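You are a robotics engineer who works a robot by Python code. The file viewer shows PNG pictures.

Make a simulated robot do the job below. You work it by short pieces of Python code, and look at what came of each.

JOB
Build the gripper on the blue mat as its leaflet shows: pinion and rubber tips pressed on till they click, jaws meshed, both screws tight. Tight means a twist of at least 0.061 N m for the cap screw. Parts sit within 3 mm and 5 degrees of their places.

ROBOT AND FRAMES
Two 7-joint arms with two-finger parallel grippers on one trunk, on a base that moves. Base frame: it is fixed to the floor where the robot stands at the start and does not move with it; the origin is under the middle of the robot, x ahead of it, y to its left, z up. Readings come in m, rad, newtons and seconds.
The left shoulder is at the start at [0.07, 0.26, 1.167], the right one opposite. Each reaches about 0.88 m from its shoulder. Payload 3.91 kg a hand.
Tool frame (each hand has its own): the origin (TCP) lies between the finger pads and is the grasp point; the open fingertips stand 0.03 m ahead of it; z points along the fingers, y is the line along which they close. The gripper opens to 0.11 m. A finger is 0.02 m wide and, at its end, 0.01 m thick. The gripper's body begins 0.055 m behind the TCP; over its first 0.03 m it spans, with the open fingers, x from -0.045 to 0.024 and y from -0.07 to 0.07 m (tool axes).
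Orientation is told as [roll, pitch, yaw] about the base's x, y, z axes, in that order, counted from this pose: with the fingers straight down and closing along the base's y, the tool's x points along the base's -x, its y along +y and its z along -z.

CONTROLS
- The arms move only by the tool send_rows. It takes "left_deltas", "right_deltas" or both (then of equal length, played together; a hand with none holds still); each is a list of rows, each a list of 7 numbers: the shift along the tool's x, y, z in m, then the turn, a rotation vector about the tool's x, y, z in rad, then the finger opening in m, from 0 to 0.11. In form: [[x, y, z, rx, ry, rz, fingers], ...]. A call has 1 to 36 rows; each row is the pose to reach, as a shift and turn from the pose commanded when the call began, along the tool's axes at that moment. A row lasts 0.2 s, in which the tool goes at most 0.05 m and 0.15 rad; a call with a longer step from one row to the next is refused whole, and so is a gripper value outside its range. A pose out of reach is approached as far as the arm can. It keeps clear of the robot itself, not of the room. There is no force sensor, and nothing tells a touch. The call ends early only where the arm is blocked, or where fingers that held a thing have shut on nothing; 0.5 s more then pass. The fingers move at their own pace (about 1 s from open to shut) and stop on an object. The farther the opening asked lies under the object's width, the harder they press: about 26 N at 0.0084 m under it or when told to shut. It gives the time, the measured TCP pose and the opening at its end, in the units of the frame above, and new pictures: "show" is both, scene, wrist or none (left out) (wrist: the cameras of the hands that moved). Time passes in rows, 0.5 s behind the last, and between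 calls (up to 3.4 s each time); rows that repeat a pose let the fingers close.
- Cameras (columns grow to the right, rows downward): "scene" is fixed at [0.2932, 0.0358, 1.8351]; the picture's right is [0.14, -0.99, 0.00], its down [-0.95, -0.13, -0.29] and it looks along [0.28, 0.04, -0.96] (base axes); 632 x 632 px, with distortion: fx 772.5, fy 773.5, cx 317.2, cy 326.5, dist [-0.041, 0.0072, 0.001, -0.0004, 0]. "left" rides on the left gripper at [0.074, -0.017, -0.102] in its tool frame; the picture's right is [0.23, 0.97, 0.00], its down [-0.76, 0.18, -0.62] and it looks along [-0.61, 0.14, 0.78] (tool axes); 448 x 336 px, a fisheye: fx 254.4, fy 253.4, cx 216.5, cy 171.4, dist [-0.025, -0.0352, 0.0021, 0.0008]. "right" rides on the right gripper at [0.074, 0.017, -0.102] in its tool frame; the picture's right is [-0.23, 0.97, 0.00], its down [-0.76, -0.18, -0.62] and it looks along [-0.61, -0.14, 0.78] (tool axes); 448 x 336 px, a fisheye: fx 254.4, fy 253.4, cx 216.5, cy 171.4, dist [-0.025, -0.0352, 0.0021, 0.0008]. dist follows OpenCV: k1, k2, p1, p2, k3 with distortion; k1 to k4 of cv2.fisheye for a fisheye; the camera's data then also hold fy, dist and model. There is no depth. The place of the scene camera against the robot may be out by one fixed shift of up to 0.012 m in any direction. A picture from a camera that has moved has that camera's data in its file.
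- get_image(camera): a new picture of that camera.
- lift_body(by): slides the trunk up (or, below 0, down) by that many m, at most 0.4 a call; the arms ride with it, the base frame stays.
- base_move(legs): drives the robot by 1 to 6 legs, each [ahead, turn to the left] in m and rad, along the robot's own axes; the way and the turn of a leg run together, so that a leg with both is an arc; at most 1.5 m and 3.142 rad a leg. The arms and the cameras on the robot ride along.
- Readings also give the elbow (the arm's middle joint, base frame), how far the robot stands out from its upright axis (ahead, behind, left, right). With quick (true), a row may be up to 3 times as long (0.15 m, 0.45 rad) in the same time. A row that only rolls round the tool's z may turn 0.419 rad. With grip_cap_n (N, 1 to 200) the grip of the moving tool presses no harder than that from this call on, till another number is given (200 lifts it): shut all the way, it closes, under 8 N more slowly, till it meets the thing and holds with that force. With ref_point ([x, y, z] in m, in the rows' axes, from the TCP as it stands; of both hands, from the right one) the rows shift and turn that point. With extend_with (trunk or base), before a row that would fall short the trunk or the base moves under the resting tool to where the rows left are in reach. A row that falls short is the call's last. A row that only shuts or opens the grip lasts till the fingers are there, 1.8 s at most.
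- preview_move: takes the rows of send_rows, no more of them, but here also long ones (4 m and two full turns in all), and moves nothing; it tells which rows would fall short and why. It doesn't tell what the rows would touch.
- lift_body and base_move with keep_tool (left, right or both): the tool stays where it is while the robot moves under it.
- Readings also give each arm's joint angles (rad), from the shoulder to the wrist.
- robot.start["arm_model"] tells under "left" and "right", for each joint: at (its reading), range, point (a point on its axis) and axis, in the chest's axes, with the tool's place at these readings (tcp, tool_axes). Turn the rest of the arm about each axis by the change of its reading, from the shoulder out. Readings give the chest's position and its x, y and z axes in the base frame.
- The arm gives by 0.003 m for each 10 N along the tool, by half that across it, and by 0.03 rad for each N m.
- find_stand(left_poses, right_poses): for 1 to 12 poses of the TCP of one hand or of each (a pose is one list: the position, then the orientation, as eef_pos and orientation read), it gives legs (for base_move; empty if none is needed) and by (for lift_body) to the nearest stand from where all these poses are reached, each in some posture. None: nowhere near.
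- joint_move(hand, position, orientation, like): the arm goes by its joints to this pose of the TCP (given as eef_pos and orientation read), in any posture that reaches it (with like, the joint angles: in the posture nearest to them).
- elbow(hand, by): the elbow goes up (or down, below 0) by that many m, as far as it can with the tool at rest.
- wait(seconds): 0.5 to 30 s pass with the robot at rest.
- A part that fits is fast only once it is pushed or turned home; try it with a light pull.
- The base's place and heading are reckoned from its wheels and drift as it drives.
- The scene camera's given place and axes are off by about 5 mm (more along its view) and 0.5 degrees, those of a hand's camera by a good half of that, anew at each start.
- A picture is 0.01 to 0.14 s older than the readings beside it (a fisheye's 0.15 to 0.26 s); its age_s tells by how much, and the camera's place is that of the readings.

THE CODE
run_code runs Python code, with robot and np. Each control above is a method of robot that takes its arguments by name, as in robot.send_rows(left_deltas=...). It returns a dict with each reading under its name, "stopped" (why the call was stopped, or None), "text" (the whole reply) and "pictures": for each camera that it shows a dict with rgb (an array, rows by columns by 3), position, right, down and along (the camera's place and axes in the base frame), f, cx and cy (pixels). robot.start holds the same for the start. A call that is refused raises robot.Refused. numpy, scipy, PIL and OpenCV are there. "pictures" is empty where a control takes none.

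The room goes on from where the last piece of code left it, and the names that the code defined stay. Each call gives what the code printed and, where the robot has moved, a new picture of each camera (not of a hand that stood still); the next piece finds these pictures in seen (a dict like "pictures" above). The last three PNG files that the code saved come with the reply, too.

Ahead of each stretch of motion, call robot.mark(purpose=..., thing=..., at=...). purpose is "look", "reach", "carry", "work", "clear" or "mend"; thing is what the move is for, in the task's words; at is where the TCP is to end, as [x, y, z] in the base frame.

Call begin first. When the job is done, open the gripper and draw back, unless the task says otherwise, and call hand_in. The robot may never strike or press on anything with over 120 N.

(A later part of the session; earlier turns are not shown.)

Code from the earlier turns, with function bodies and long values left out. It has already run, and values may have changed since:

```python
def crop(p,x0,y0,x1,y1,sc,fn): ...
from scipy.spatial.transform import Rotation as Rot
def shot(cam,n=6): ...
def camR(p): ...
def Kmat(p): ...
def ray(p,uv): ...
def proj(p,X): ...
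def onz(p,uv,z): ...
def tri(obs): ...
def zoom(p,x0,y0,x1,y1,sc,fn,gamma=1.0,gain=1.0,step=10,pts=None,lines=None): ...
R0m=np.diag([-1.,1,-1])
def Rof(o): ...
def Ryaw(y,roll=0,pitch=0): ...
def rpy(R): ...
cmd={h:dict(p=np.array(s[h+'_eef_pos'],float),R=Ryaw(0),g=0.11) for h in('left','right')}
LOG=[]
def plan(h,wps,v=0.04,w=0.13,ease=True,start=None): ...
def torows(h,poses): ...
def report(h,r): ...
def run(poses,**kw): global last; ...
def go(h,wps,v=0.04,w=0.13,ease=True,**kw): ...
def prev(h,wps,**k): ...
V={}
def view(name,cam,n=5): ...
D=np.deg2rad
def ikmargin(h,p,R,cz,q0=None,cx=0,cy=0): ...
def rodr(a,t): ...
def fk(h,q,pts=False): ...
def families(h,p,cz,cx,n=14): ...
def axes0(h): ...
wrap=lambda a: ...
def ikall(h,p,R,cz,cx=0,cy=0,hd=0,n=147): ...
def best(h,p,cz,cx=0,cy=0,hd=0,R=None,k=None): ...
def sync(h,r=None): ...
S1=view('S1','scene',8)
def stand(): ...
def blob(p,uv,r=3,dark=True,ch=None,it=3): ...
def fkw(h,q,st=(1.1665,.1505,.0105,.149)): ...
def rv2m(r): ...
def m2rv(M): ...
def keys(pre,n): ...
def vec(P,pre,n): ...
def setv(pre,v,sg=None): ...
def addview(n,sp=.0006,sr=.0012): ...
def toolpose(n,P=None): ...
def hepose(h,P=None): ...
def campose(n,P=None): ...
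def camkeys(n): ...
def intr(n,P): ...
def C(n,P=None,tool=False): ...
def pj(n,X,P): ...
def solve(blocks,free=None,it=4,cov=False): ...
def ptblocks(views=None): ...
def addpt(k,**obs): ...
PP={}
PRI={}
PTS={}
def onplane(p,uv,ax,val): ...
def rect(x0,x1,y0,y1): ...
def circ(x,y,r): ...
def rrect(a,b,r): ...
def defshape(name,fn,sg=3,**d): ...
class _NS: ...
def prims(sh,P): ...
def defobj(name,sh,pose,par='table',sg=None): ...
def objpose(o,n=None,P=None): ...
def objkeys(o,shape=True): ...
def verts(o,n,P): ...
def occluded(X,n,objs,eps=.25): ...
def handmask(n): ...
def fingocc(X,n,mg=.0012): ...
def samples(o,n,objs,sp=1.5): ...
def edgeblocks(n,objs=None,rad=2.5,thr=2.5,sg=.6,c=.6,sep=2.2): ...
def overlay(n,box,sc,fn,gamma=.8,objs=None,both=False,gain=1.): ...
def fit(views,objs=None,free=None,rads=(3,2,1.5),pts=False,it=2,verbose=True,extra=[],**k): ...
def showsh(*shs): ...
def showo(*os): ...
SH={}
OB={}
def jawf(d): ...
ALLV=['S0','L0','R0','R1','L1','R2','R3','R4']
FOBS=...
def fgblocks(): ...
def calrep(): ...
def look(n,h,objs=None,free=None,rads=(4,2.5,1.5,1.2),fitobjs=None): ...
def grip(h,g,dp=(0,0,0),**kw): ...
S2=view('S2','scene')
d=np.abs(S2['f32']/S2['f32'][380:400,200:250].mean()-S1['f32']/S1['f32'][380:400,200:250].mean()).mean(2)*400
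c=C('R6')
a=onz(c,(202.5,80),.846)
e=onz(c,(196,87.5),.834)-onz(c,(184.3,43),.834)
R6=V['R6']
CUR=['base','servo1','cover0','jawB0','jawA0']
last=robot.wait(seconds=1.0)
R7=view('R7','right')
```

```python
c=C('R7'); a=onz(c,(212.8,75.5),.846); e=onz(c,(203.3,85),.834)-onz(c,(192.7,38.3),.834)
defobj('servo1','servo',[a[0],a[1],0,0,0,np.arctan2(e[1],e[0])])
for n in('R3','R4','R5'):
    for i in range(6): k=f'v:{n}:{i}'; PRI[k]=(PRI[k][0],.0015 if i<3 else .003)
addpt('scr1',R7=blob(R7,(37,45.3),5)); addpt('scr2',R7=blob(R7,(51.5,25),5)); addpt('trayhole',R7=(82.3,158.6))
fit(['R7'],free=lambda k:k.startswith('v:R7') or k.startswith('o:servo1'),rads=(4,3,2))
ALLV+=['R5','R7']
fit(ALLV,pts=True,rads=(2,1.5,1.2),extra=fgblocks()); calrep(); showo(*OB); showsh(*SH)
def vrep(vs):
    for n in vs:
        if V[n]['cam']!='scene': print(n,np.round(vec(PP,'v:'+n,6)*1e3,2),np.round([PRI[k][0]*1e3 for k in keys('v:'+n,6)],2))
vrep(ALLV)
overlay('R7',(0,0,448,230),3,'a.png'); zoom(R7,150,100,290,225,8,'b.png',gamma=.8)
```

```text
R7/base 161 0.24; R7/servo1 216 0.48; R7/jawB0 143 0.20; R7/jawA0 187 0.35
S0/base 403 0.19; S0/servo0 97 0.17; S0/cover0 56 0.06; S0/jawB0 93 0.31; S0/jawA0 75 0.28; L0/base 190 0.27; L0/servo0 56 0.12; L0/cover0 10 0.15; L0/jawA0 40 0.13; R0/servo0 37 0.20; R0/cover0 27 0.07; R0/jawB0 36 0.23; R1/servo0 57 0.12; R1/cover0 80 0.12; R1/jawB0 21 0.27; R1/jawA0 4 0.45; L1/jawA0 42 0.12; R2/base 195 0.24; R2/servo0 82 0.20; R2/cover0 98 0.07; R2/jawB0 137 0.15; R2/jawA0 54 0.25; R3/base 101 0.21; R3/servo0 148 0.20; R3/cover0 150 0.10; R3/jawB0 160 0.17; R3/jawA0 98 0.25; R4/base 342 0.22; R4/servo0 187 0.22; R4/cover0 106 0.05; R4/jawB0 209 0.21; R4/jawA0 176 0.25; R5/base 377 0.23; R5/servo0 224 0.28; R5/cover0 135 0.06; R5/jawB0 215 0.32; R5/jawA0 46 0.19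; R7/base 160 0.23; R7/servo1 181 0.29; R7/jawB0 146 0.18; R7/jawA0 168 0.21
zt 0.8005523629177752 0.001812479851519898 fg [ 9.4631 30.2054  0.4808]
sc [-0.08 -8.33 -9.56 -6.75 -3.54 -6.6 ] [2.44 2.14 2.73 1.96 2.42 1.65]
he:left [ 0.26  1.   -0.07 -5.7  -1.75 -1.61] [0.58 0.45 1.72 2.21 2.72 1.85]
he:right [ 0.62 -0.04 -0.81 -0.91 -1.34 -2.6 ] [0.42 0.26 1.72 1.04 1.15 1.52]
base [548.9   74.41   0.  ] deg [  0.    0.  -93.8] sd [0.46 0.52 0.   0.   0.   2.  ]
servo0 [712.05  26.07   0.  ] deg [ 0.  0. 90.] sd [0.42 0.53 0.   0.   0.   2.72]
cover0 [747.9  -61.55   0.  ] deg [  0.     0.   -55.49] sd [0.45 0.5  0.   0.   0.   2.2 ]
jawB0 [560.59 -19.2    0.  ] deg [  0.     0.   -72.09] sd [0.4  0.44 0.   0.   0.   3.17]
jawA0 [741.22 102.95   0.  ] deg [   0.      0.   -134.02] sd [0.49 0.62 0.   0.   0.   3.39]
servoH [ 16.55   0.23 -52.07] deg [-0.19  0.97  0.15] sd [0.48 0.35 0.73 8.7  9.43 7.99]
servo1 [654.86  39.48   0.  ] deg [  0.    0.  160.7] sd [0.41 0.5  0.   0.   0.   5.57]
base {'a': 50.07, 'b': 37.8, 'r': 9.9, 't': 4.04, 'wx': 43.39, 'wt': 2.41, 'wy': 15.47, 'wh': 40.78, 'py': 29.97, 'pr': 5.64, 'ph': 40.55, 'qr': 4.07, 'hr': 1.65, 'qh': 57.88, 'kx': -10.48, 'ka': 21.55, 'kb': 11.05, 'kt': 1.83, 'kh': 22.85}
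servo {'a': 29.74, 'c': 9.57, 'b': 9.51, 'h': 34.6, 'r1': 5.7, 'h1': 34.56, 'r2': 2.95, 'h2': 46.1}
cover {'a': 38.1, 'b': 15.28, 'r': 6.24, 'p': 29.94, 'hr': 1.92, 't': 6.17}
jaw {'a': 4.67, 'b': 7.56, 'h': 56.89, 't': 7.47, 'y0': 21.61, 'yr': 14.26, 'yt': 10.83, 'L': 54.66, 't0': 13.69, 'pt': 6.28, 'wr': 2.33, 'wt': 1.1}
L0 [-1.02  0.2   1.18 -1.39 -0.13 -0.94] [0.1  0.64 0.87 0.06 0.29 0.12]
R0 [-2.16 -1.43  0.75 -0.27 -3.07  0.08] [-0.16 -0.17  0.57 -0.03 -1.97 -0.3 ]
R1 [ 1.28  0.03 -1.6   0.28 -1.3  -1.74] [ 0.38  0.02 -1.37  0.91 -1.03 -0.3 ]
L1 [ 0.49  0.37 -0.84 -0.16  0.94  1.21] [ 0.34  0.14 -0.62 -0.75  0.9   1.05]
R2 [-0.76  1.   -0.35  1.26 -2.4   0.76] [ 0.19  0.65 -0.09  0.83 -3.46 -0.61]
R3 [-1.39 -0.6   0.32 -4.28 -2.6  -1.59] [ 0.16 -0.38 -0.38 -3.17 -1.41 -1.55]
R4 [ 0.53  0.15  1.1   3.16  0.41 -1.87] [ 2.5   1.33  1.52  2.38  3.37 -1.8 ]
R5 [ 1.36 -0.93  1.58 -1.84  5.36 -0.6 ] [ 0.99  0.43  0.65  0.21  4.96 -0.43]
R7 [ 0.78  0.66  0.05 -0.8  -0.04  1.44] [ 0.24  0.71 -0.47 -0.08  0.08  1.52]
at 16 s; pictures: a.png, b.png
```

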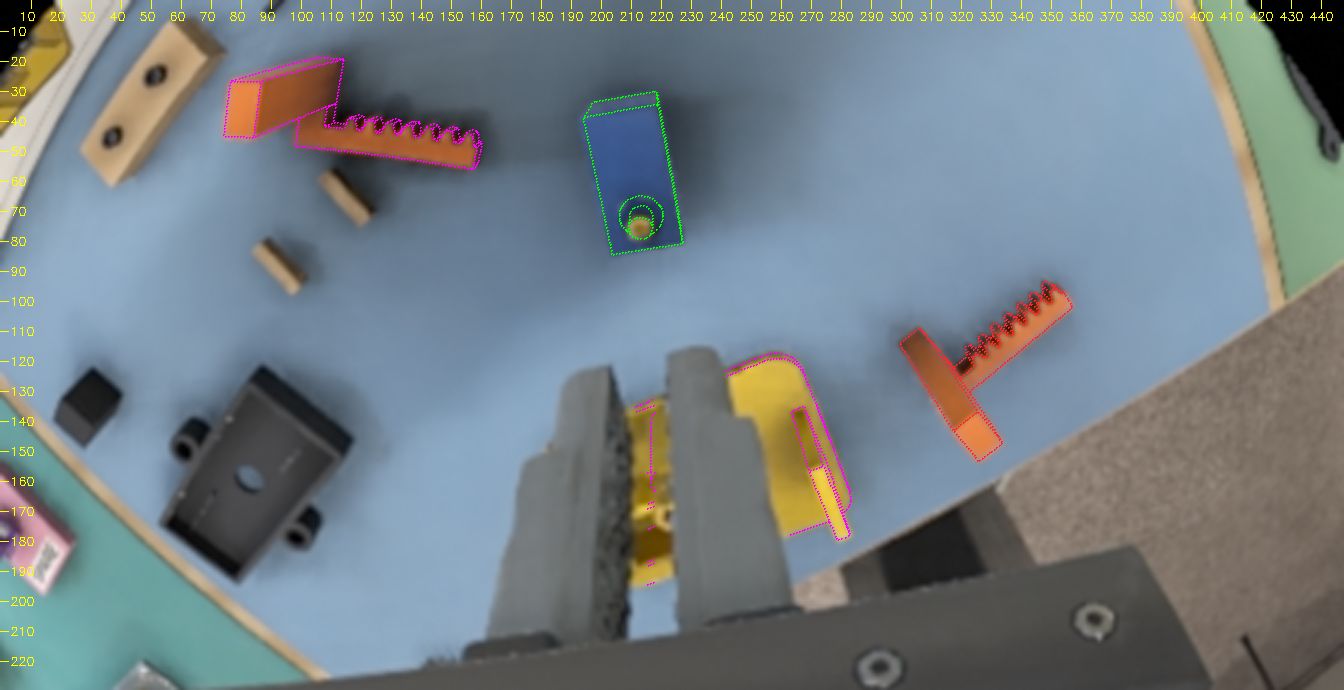

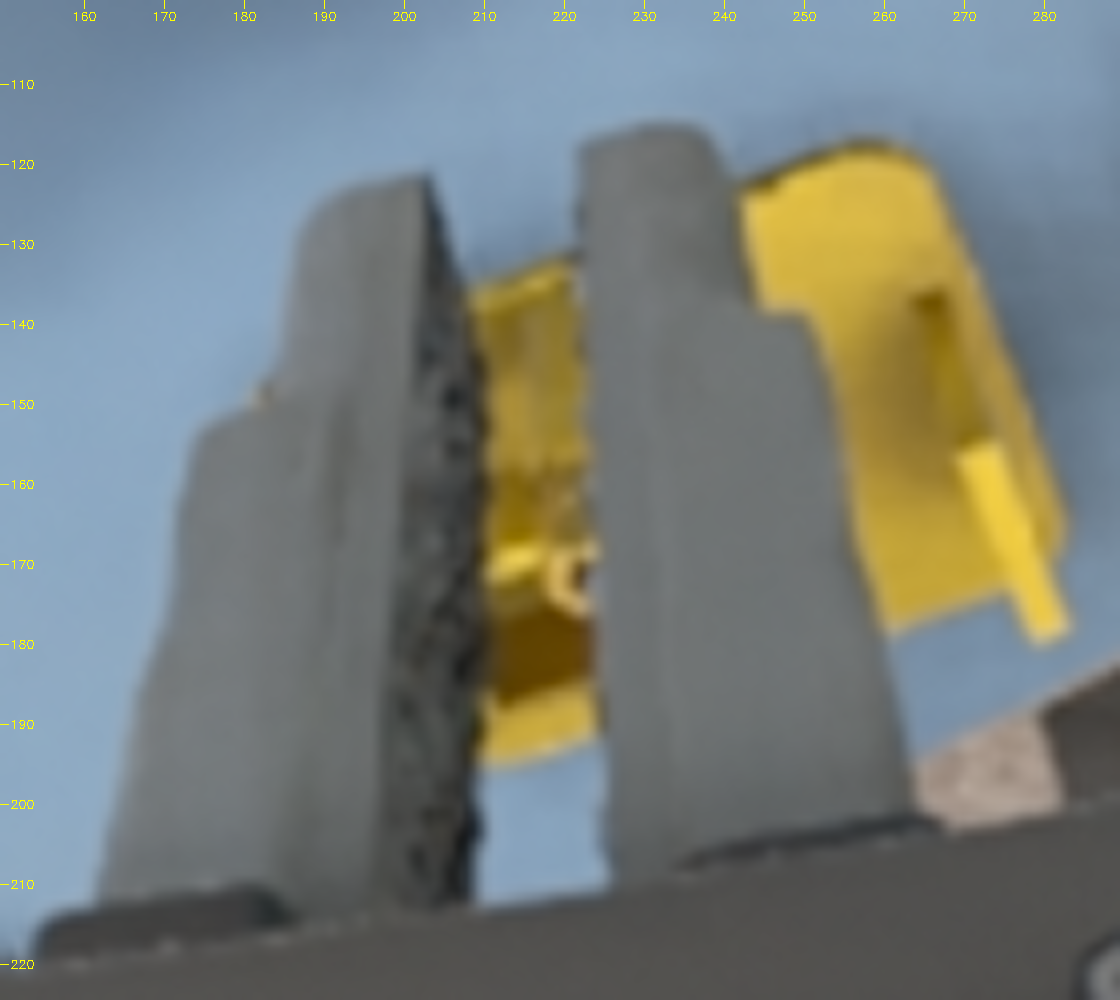

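```python
print(onplane(C('R7',tool=True),[(202.8,121),(200.7,146),(196.8,200),(221.5,118.3),(222.5,150),(226,210)],0,.0095)*1e3)
FOBS+=[('R7',1,-1,(202.9,121)),('R7',1,1,(221.5,118))]
def plan(h,wps,v=0.04,w=0.13,ease=True,start=None):
    c=start or cmd[h]; P=[c['p']];Rs=[c['R']];G=[c['g']]
    for p,R,g in wps:
        P.append(P[-1] if p is None else np.array(p,float)); Rs.append(Rs[-1] if R is None else R); G.append(G[-1] if g is None else g)
    rv=[Rot.from_matrix(Rs[i].T@Rs[i+1]).as_rotvec() for i in range(len(wps))]
    L=np.array([max(np.linalg.norm(P[i+1]-P[i])/v,np.linalg.norm(rv[i])/w,1e-3) for i in range(len(wps))]); Cc=np.r_[0,np.cumsum(L)]
    n=max(1,int(np.ceil(Cc[-1]-1e-6))); up=[.35,.7]; dn=[.02,.2,.6]
    while True:
        sp=np.array([min(up[i] if i<2 else 1,dn[n-1-i] if n-1-i<3 else 1) for i in range(n)]) if ease else np.ones(n)
        if sp.sum()>=Cc[-1]-1e-9 and (n>=3 or not ease): break
        n+=1
    out=[]
    for t in np.cumsum(sp)/sp.sum()*Cc[-1]:
        i=min(np.searchsorted(Cc,t-1e-9)-1,len(L)-1); i=max(i,0); a=min(1,(t-Cc[i])/L[i])
        out.append((P[i]+a*(P[i+1]-P[i]),Rs[i]@Rot.from_rotvec(a*rv[i]).as_matrix(),G[i]+a*(G[i+1]-G[i])))
    return out
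def run(poses,**kw):
    global last
    n=max(len(v) for v in poses.values())
    poses={h:v+[v[-1]]*(n-len(v)) for h,v in poses.items()}
    r=robot.send_rows(**{h+'_deltas':torows(h,v) for h,v in poses.items()},**kw); last=r
    for h,v in poses.items():
        cmd[h]=dict(p=v[-1][0].copy(),R=v[-1][1].copy(),g=v[-1][2]); print(n,'rows',end=' '); report(h,r)
        if r['stopped'] and 'measured' in r['text']: sync(h)
    LOG.append(({h:dict(cmd[h]) for h in cmd},{k:v for k,v in r.items() if k!='pictures'}))
    if r['stopped']: print(r['text']); raise RuntimeError('stopped')
    return r
t,R=objpose('servo1'); G=t+R@[-.013,0,.017+PP['fg:1']]-[.0005,.0005,.001]; print(G)
robot.mark(purpose='mend',thing='servo',at=[float(x) for x in G])
go('right',[(G+[0,0,.05],Ryaw(D(160.7)),.036),(G,None,None)],v=.03)
look('R8','right'); overlay('R8',(0,0,448,230),3,'a.png')
def rel(o,n):
    t,R=objpose(o,n); a,B=toolpose(n); B=B@R0m; M=B.T@R; return np.r_[B.T@(t-a),Rot.from_matrix(M).as_euler('zyx')[::-1]]
print(rel('servo1','R8')*1e3)
```

```text
[[  9.5     -5.8642  30.7132]
 [  9.5     -5.67     3.3875]
 [  9.5     -5.3189 -34.4121]
 [  9.5      5.3273  29.2142]
 [  9.5      5.2304  -3.8807]
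 [  9.5      5.7667 -41.8653]]
[0.6666 0.0347 0.8468]
7 rows right t 17.9 pos [0.6662, 0.037, 0.8466] ori [-0.007, 0.0, 2.807] gap 0.0356 | err mm [-0.43  2.32 -0.16] mrad [ 6.6 -2.3  2.3] | stopped: None
   q [1.824, 0.005, -2.225, 1.621, -0.902, 0.222, 0.522] chest z 1.1671
R8/servo1 246 0.38; R8/jawB0 56 0.26; R8/jawA0 403 0.33
R8 tool [666.85  36.36 845.99] [ -0.22  -0.07 160.86] off [ 0.22  1.67 -0.77  4.07 -0.13  2.76] prior [-0.6   2.07 -1.07  5.34 -1.28  1.38]
[ 12.2918   1.1582 -45.4449   3.8845   1.2187  -2.7226]
at 18 s; pictures: scene, right, a.png
```

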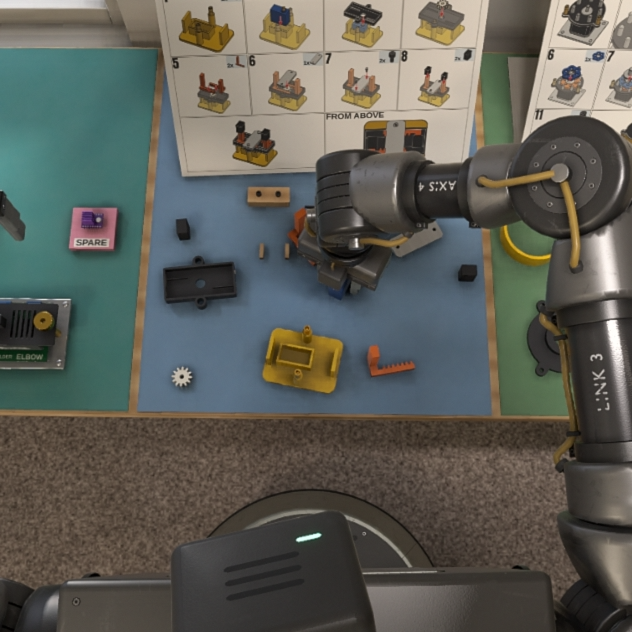

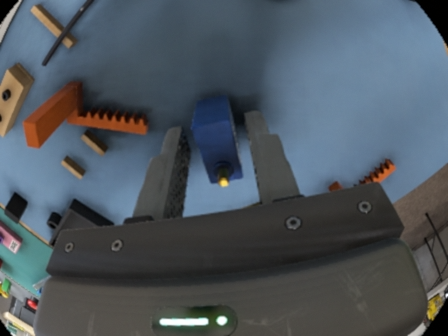

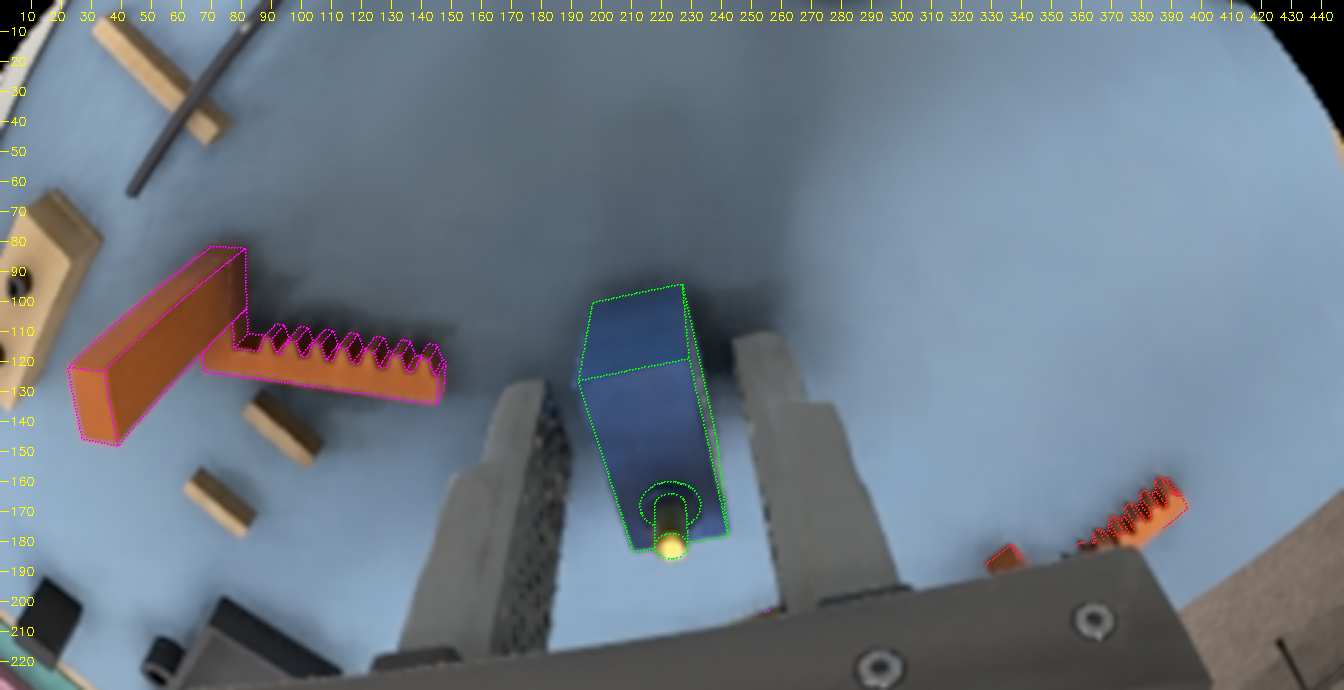

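```python
grip('right',0.0)
x=rel('servo1','R8'); x[1]=0
defobj('servoH','servo',x,'right',[.003,.001,.002,.01,.05,.01]); CUR=['base','servoH','cover0','jawB0','jawA0']
look('R9','right',free=['servoH'])
go('right',[(cmd['right']['p']+[0,0,.012],None,None)],v=.02)
look('R10','right',free=['servoH'])
overlay('R9',(160,80,280,220),5,'a.png',both=True);overlay('R10',(160,80,280,220),5,'b.png',both=True)
```

```text
1 rows right t 18.6 pos [0.6664, 0.0371, 0.8464] ori [-0.005, 0.0, 2.807] gap 0.0193 | err mm [-0.23  2.42 -0.36] mrad [ 4.7 -1.6  2.3] | stopped: None
   q [1.824, 0.003, -2.227, 1.62, -0.902, 0.222, 0.52] chest z 1.1671
R9/base 5 0.22; R9/servoH 168 0.23; R9/jawB0 53 0.19; R9/jawA0 406 0.30
R9 tool [667.23  36.34 846.1 ] [ -0.23   0.03 160.78] off [ 0.6   1.66 -0.66  3.65 -1.88  1.39] prior [-0.47  2.13 -1.35  3.96 -1.35  2.26]
servoH [ 12.39  -0.07 -45.14] deg [ 0.26  0.48 -0.62] sd [0.21 0.19 0.3  4.77 3.9  3.89]
4 rows right t 19.7 pos [0.6666, 0.0355, 0.8589] ori [-0.005, 0.0, 2.807] gap 0.0193 | err mm [-0.03  0.82  0.14] mrad [ 4.7 -1.6  2.3] | stopped: None
   q [1.848, 0.014, -2.213, 1.639, -0.915, 0.236, 0.525] chest z 1.1671
R10/base 48 0.24; R10/servoH 157 0.25; R10/jawB0 109 0.22; R10/jawA0 364 0.31
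R10 tool [666.6   35.78 858.2 ] [ -0.24  -0.01 160.79] off [-0.03  1.1  -0.56  4.04 -1.14  1.52] prior [-0.73  0.68 -0.68  3.73 -0.31  2.63]
servoH [ 12.29   0.15 -45.09] deg [ 0.65  0.77 -0.71] sd [0.2  0.19 0.31 4.87 3.9  3.84]
at 20 s; pictures: scene, right, a.png, b.png
```

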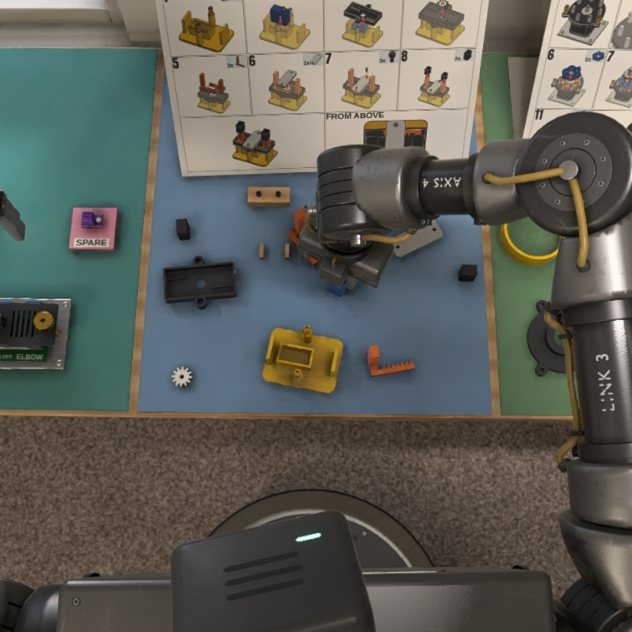

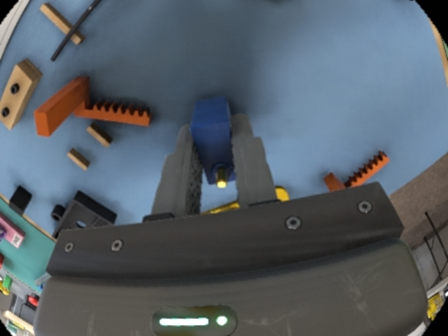

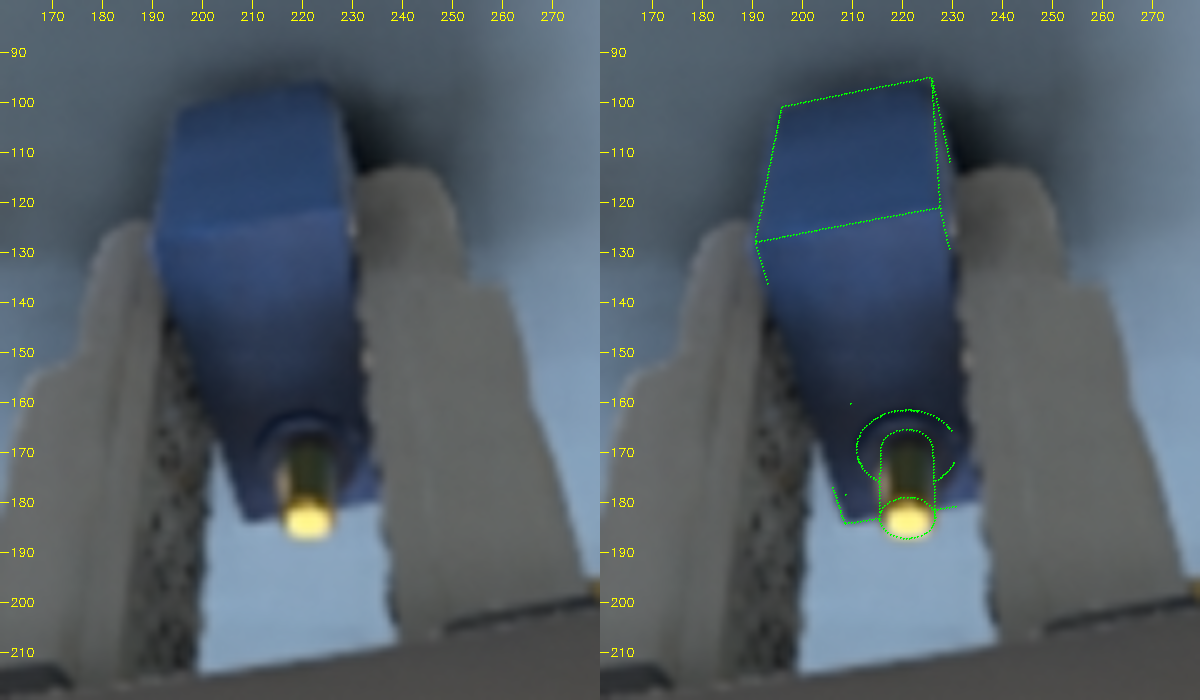

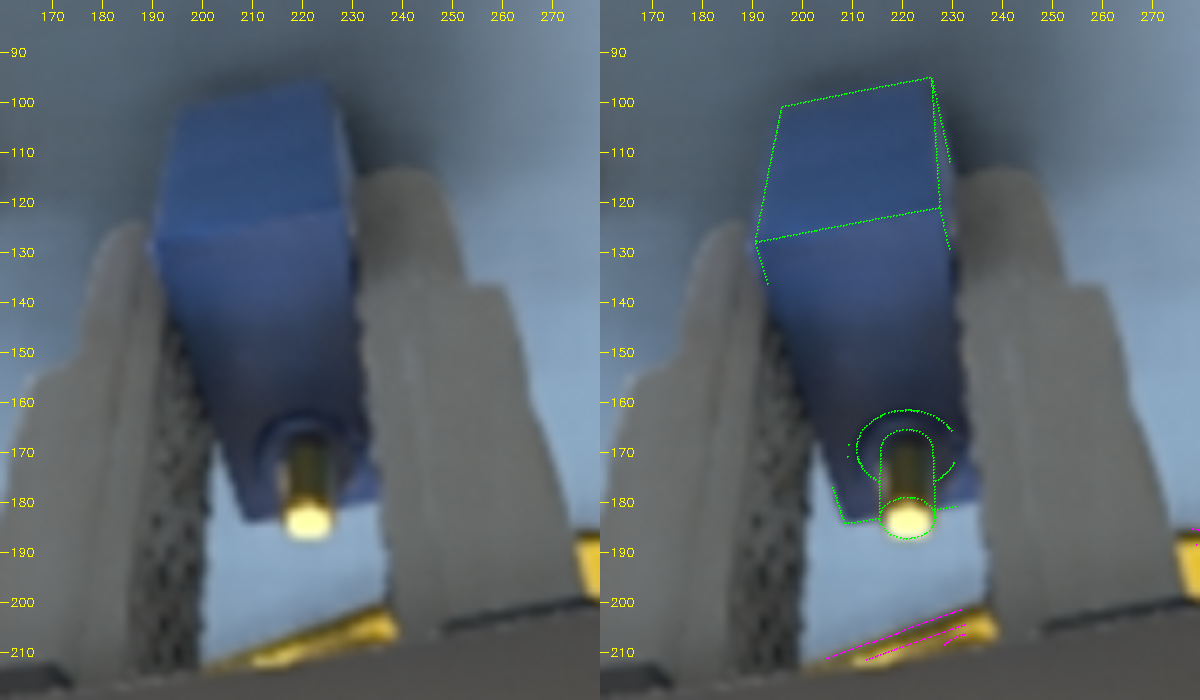

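```python
def tcp_for(o,t,R):
    """tool pose that puts the held object o at world pose t,R"""
    x=vec(PP,'o:'+o,6); M=rv2m([x[3],x[4],0])@rodr([0,0,1],x[5]); B=R@M.T; return t-B@x[:3],B@R0m
t,R=objpose('base'); Yb=D(266.2); Rt=Ryaw(Yb); x=vec(PP,'o:servoH',6)
Pt=t+[0,0,.004]-Rt@R0m@x[:3]; print(Pt)
robot.mark(purpose='carry',thing='servo',at=[float(x) for x in Pt])
go('right',[([0.645,0.05,0.89],Ryaw(D(210)),None),([0.61,0.07,0.92],Ryaw(D(245)),None),([Pt[0]+.004,Pt[1],0.92],Rt,None),([Pt[0],Pt[1],0.905],None,None)],v=.03,w=.13)
look('R11','right',free=['servoH']); overlay('R11',(0,0,448,230),3,'a.png')
```

```text
[0.5496 0.0867 0.8496]
18 rows right t 23.8 pos [0.5508, 0.088, 0.907] ori [-0.003, -0.003, -1.637] gap 0.0193 | err mm [1.23 1.32 2.  ] mrad [-2.8  3.2  0.1] | stopped: None
   q [2.042, -0.164, -2.145, 1.918, -0.815, 0.241, -0.888] chest z 1.1662
R11/base 371 0.35; R11/servoH 144 0.22; R11/cover0 75 0.16; R11/jawA0 232 0.18
R11 tool [550.13  88.68 905.98] [ -0.17  -0.23 -93.8 ] off [ 0.56  2.    0.98 -3.75  3.21 -0.02] prior [ 0.94  0.88  1.17 -1.78  3.77 -1.18]
servoH [ 11.64   0.12 -44.95] deg [ 0.3   1.52 -0.51] sd [0.18 0.22 0.33 5.57 4.41 3.58]
at 24 s; pictures: scene, right, a.png
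```

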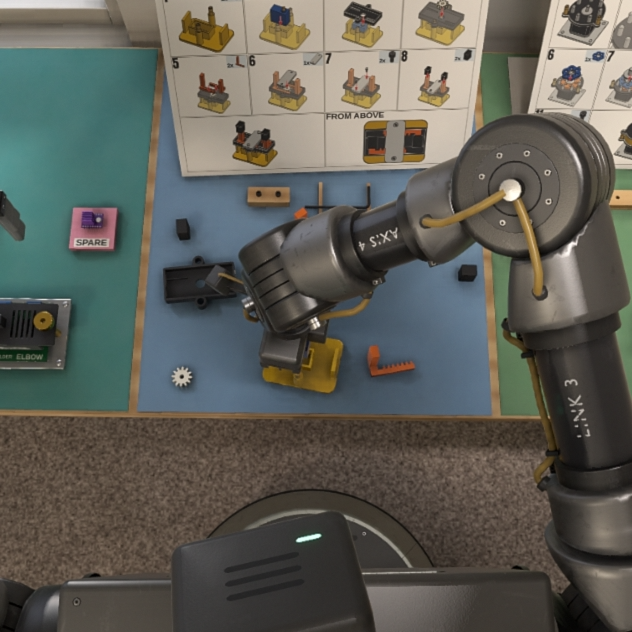

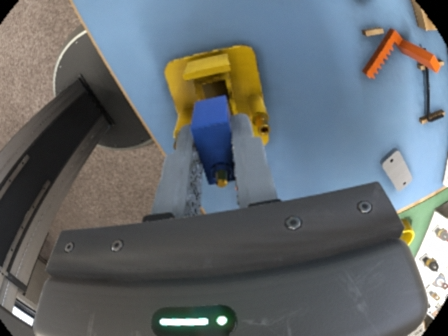

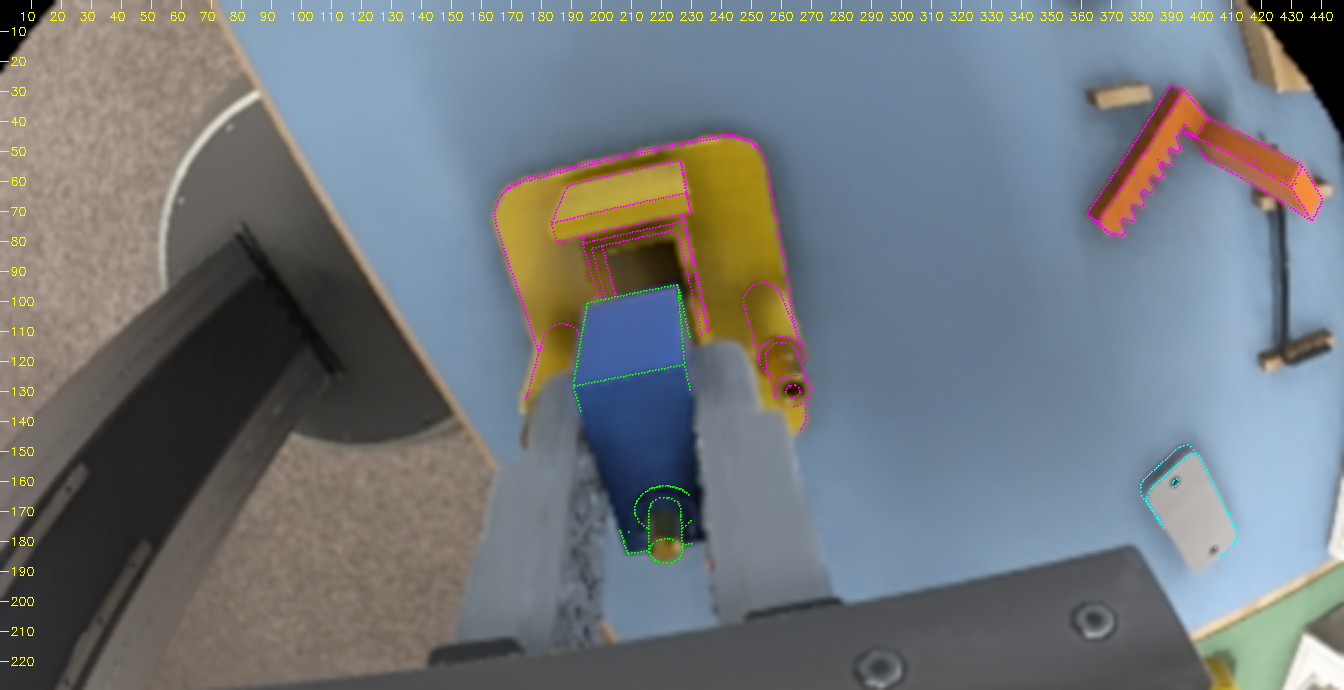

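```python
PRI['o:servoH:4']=(.001,.004);PRI['o:servoH:3']=(0,.004);PRI['o:servoH:5']=(0,.004)
ALLV+=['R8','R9','R10','R11']
fit(ALLV,pts=True,rads=(1.5,1.2,1.2),extra=fgblocks(),verbose=False); calrep(); showo(*OB); showsh(*SH); vrep(ALLV[-5:])
def relo(o,b,n):
    t,R=objpose(o,n); a,B=objpose(b,n); return np.r_[B.T@(t-a),Rot.from_matrix(B.T@R).as_euler('zyx')[::-1]]
e=relo('servoH','base','R11'); print('servo in base',e*1e3)
t,R=objpose('base'); dp=R@(np.array([0,0,.027])-e[:3]); print(dp)
go('right',[(cmd['right']['p']+dp,None,None)],v=.02)
look('R12','right'); print(relo('servoH','base','R12')*1e3); overlay('R12',(150,40,290,200),5,'a.png',both=True)
```

```text
zt 0.8005354519337956 0.0013339233470879034 fg [ 9.533  31.0393  0.7205]
sc [ 0.35 -8.58 -9.75 -6.97 -3.02 -6.08] [2.39 2.14 2.36 2.   2.39 1.47]
he:left [ 0.62  1.01  0.15 -5.23 -1.92 -1.44] [0.52 0.42 1.35 1.99 2.67 1.79]
he:right [ 1.29 -0.08 -0.53 -1.35 -3.22 -3.45] [0.29 0.2  1.31 0.72 0.79 1.34]
base [548.74  74.07   0.  ] deg [  0.     0.   -93.78] sd [0.32 0.29 0.   0.   0.   1.68]
servo0 [711.76  25.67   0.  ] deg [ 0.    0.   90.03] sd [0.29 0.31 0.   0.   0.   2.73]
cover0 [747.7  -61.67   0.  ] deg [  0.     0.   -55.46] sd [0.32 0.34 0.   0.   0.   2.06]
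jawB0 [560.61 -19.57   0.  ] deg [  0.     0.   -72.02] sd [0.28 0.26 0.   0.   0.   2.63]
jawA0 [740.9  102.47   0.  ] deg [   0.      0.   -134.14] sd [0.35 0.35 0.   0.   0.   2.02]
servoH [ 11.61   0.32 -44.85] deg [ 0.39  0.27 -0.38] sd [0.29 0.15 1.31 2.51 2.36 2.21]
servo1 [654.7   39.17   0.  ] deg [  0.     0.   160.55] sd [0.28 0.27 0.   0.   0.   2.9 ]
base {'a': 50.04, 'b': 37.83, 'r': 10.01, 't': 4.02, 'wx': 43.34, 'wt': 2.42, 'wy': 15.7, 'wh': 40.84, 'py': 29.95, 'pr': 5.61, 'ph': 40.31, 'qr': 4.14, 'hr': 1.86, 'qh': 57.73, 'kx': -10.37, 'ka': 21.03, 'kb': 10.86, 'kt': 2.27, 'kh': 23.31}
servo {'a': 29.58, 'c': 9.45, 'b': 9.57, 'h': 34.9, 'r1': 5.8, 'h1': 35.05, 'r2': 3.0, 'h2': 46.26}
cover {'a': 38.09, 'b': 15.25, 'r': 6.26, 'p': 29.94, 'hr': 1.95, 't': 6.13}
jaw {'a': 4.52, 'b': 7.55, 'h': 56.62, 't': 7.65, 'y0': 21.66, 'yr': 14.41, 'yt': 10.66, 'L': 54.67, 't0': 13.58, 'pt': 6.27, 'wr': 2.39, 'wt': 1.02}
R7 [ 0.32  0.54 -0.09 -0.41 -0.22  1.36] [ 0.24  0.71 -0.47 -0.08  0.08  1.52]
R8 [-0.46  1.67 -0.71  4.57 -0.42  1.76] [-0.6   2.07 -1.07  5.34 -1.28  1.38]
R9 [ 0.04  1.84 -0.89  3.76 -1.09  1.8 ] [-0.47  2.13 -1.35  3.96 -1.35  2.26]
R10 [-0.51  1.18 -0.68  4.01 -0.56  2.2 ] [-0.73  0.68 -0.68  3.73 -0.31  2.63]
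R11 [ 0.27  1.17  0.94 -2.89  3.31 -0.6 ] [ 0.94  0.88  1.17 -1.78  3.77 -1.18]
servo in base [-2.0772  0.3529 60.5932  3.6699  1.6323 -7.6239]
[-0.0005 -0.002  -0.0336]
5 rows right t 25.2 pos [0.5495, 0.0874, 0.872] ori [0.003, 0.0, -1.639] gap 0.0193 | err mm [0.42 2.77 0.59] mrad [-0.2 -3.  -1.9] | stopped: None
   q [1.932, -0.164, -2.143, 1.897, -0.871, 0.15, -0.915] chest z 1.1671
R12/base 355 0.30; R12/servoH 156 0.29; R12/cover0 54 0.18; R12/jawA0 203 0.13
R12 tool [549.85  85.92 870.85] [  0.14   0.   -93.85] off [ 0.77  1.29 -0.55 -0.14 -2.42 -0.89] prior [ 0.48  1.85  0.15 -0.08 -3.25 -1.62]
[-0.2916  0.7369 25.4671  9.2044  4.7487 -7.9299]
at 25 s; pictures: scene, right, a.png
```

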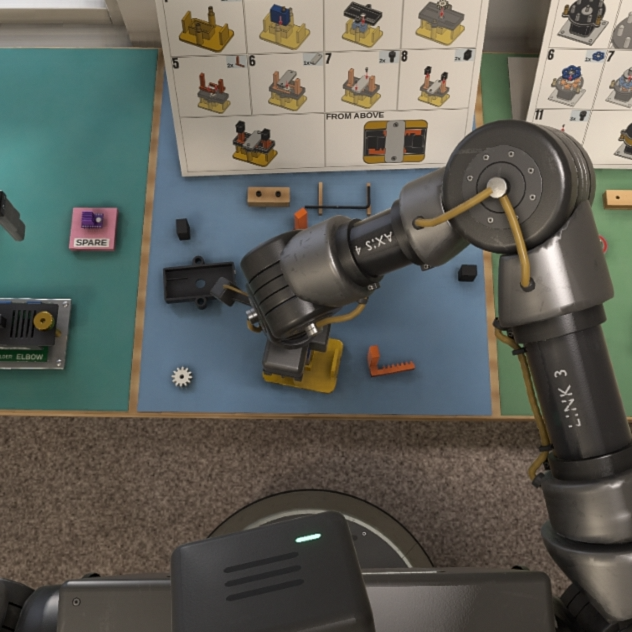

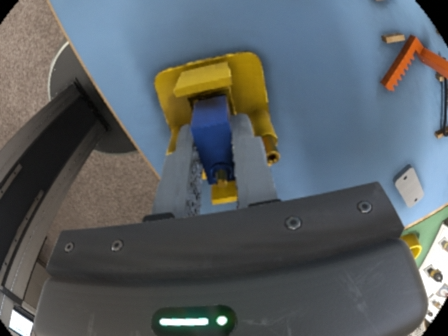

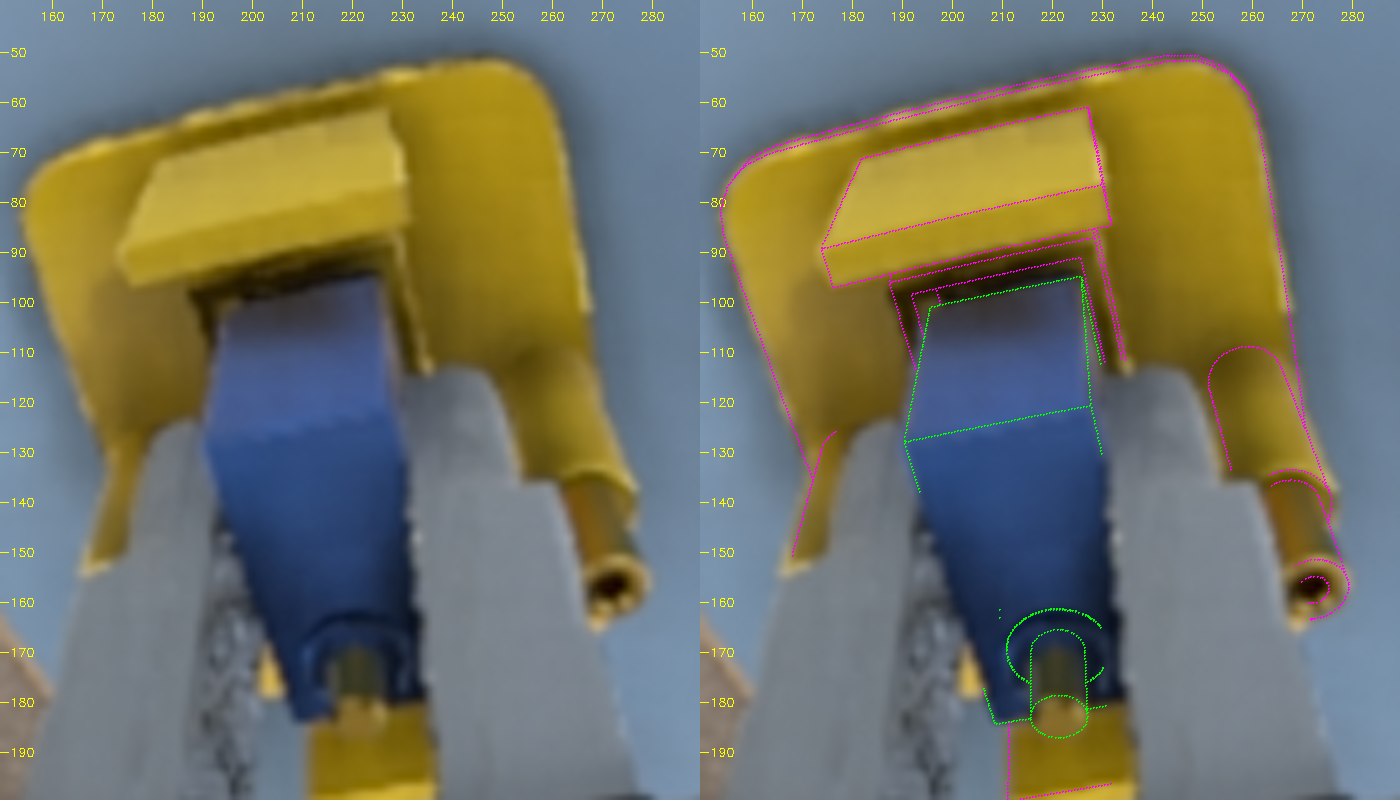

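```python
p0=cmd['right']['p']
go('right',[(p0+[-.0008,-.0002,-.0005],Ryaw(D(266.5)),None),(p0+[-.0008,-.0002,-.0148],None,None)],v=.004)
look('R13','right',free=['base']); print(relo('servoH','base','R13')*1e3); overlay('R13',(150,40,290,200),5,'a.png',both=True)
```

```text
7 rows right t 26.6 pos [0.5501, 0.0846, 0.857] ori [0.004, 0.001, -1.63] gap 0.0193 | err mm [1.82 0.17 0.39] mrad [ 0.8 -4.1  1.9] | stopped: None
   q [1.902, -0.171, -2.162, 1.887, -0.866, 0.124, -0.929] chest z 1.1671
R13/base 359 0.31; R13/servoH 129 0.32; R13/cover0 53 0.22; R13/jawA0 184 0.14
R13 tool [548.9   85.18 857.31] [  0.28  -0.06 -93.4 ] off [ 0.62  0.74  0.7  -1.3  -4.87  1.72] prior [ 1.26  0.36  0.85 -0.43 -5.09  1.15]
base [548.4   73.51   0.  ] deg [  0.     0.   -92.87] sd [0.18 0.19 0.   0.   0.   1.62]
[ -0.0246   0.3528  11.9341  11.7531   3.6297 -15.8637]
at 27 s; pictures: scene, right, a.png
```

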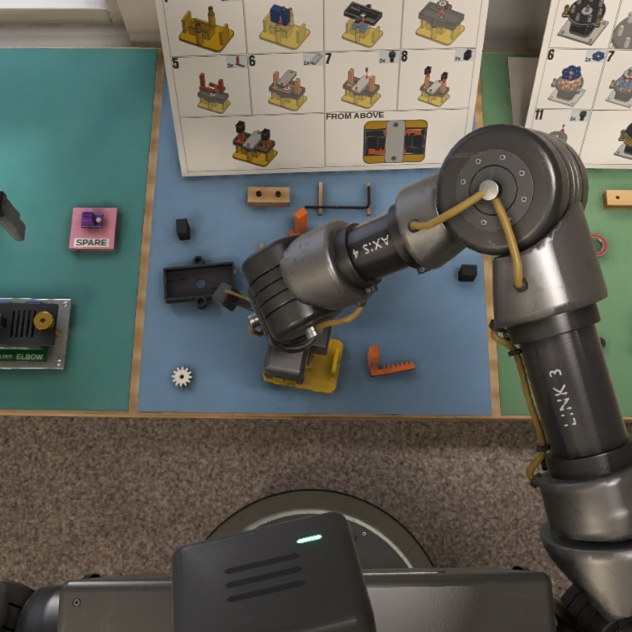

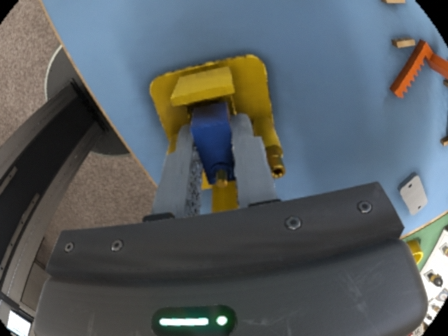

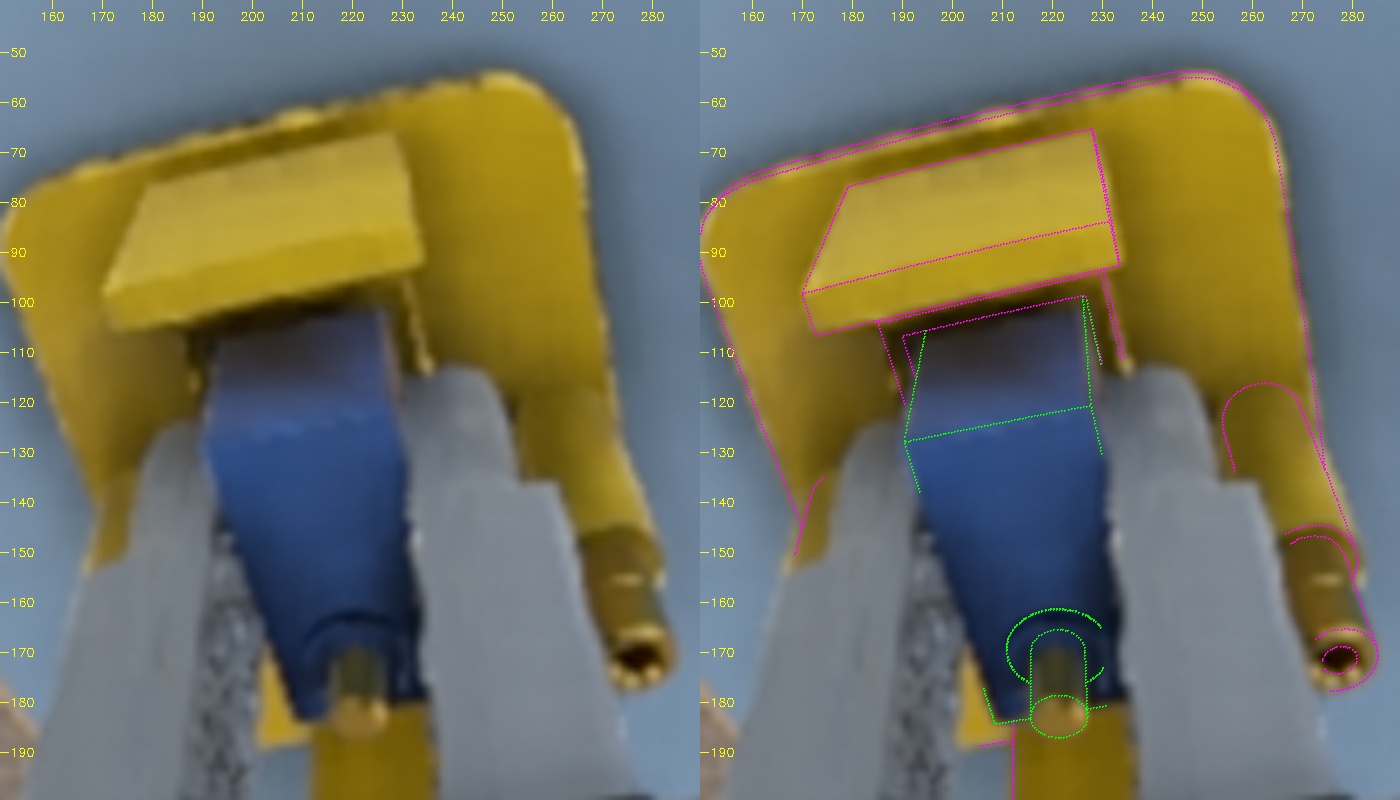

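```python
defobj('base0','base',[.54874,.07407,0,0,0,D(-93.78)])
for n in V:
    if 'objs' in V[n] and n!='R13': V[n]['objs']=['base0' if o=='base' else o for o in V[n]['objs']]
robot.mark(purpose='clear',thing='servo',at=[0.575,-0.15,0.98])
grip('right',.0255,(0,0,-.001))
p0=cmd['right']['p']
go('right',[(p0+[0,0,.06],None,None),(p0+[0,-.01,.075],Ryaw(D(255)),.04)],v=.03)
defobj('servo','servo',[0,0,.004,0,0,0],'base',[.002,.002,.005,.01,.01,.02]); CUR=['base','servo','cover0','jawB0','jawA0']
look('R14','right',free=['base','servo']); overlay('R14',(140,20,290,170),4.5,'a.png',both=True)
go('right',[([0.575,-0.15,0.98],Ryaw(D(108)),.04)],w=.145)
look('R15','right'); S3=view('S3','scene'); S3['objs']=['base','servo','jawB0','jawA0']; overlay('S3',(250,315,360,405),6,'b.png',both=True)
```

```text
2 rows right t 27.3 pos [0.5502, 0.0844, 0.857] ori [0.001, -0.001, -1.629] gap 0.023 | err mm [ 1.92 -0.03  1.39] mrad [-1.1 -0.9  2.9] | stopped: None
   q [1.902, -0.169, -2.162, 1.887, -0.866, 0.126, -0.93] chest z 1.1671
7 rows right t 28.9 pos [0.5488, 0.0744, 0.931] ori [0.003, 0.003, -1.827] gap 0.0255 | err mm [ 0.52 -0.03  0.39] mrad [ 2.1 -3.7  5.6] | stopped: None
   q [2.037, -0.086, -2.035, 1.974, -0.935, 0.239, -0.705] chest z 1.167
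R14/base 147 0.51; R14/servo 79 0.47; R14/cover0 116 0.13; R14/jawA0 91 0.16
R14 tool [548.22  74.91 931.84] [   0.16    0.23 -104.76] off [-0.06  0.48  1.24  3.14 -3.7   4.11] prior [-0.01  0.02  0.51  3.38 -3.33  4.32]
base [548.18  73.08   0.  ] deg [  0.     0.   -91.53] sd [0.24 0.26 0.   0.   0.   4.96]
servo [-0.43  0.96  6.76] deg [ 0.02  0.02 -1.4 ] sd [0.66 0.4  1.51 8.35 9.26 9.73]
21 rows right t 34.8 pos [0.5751, -0.15, 0.979] ori [-0.001, 0.0, 1.885] gap 0.0261 | err mm [ 0.1  0.  -1. ] mrad [ 0.3 -1.   0. ] | stopped: None
   q [2.176, 0.546, -2.114, 2.358, -1.073, 0.222, 1.564] chest z 1.1674
R15/base 10 0.56; R15/cover0 135 0.10; R15/jawB0 49 0.37; R15/jawA0 55 0.20
R15 tool [ 575.11 -149.83  978.75] [ -0.05   0.06 108.01] off [ 0.11  0.17 -1.25 -0.67 -1.08  0.17] prior [ 0.05  0.46 -1.45  0.02 -0.62 -0.34]
at 36 s; pictures: scene, right, a.png, b.png
```

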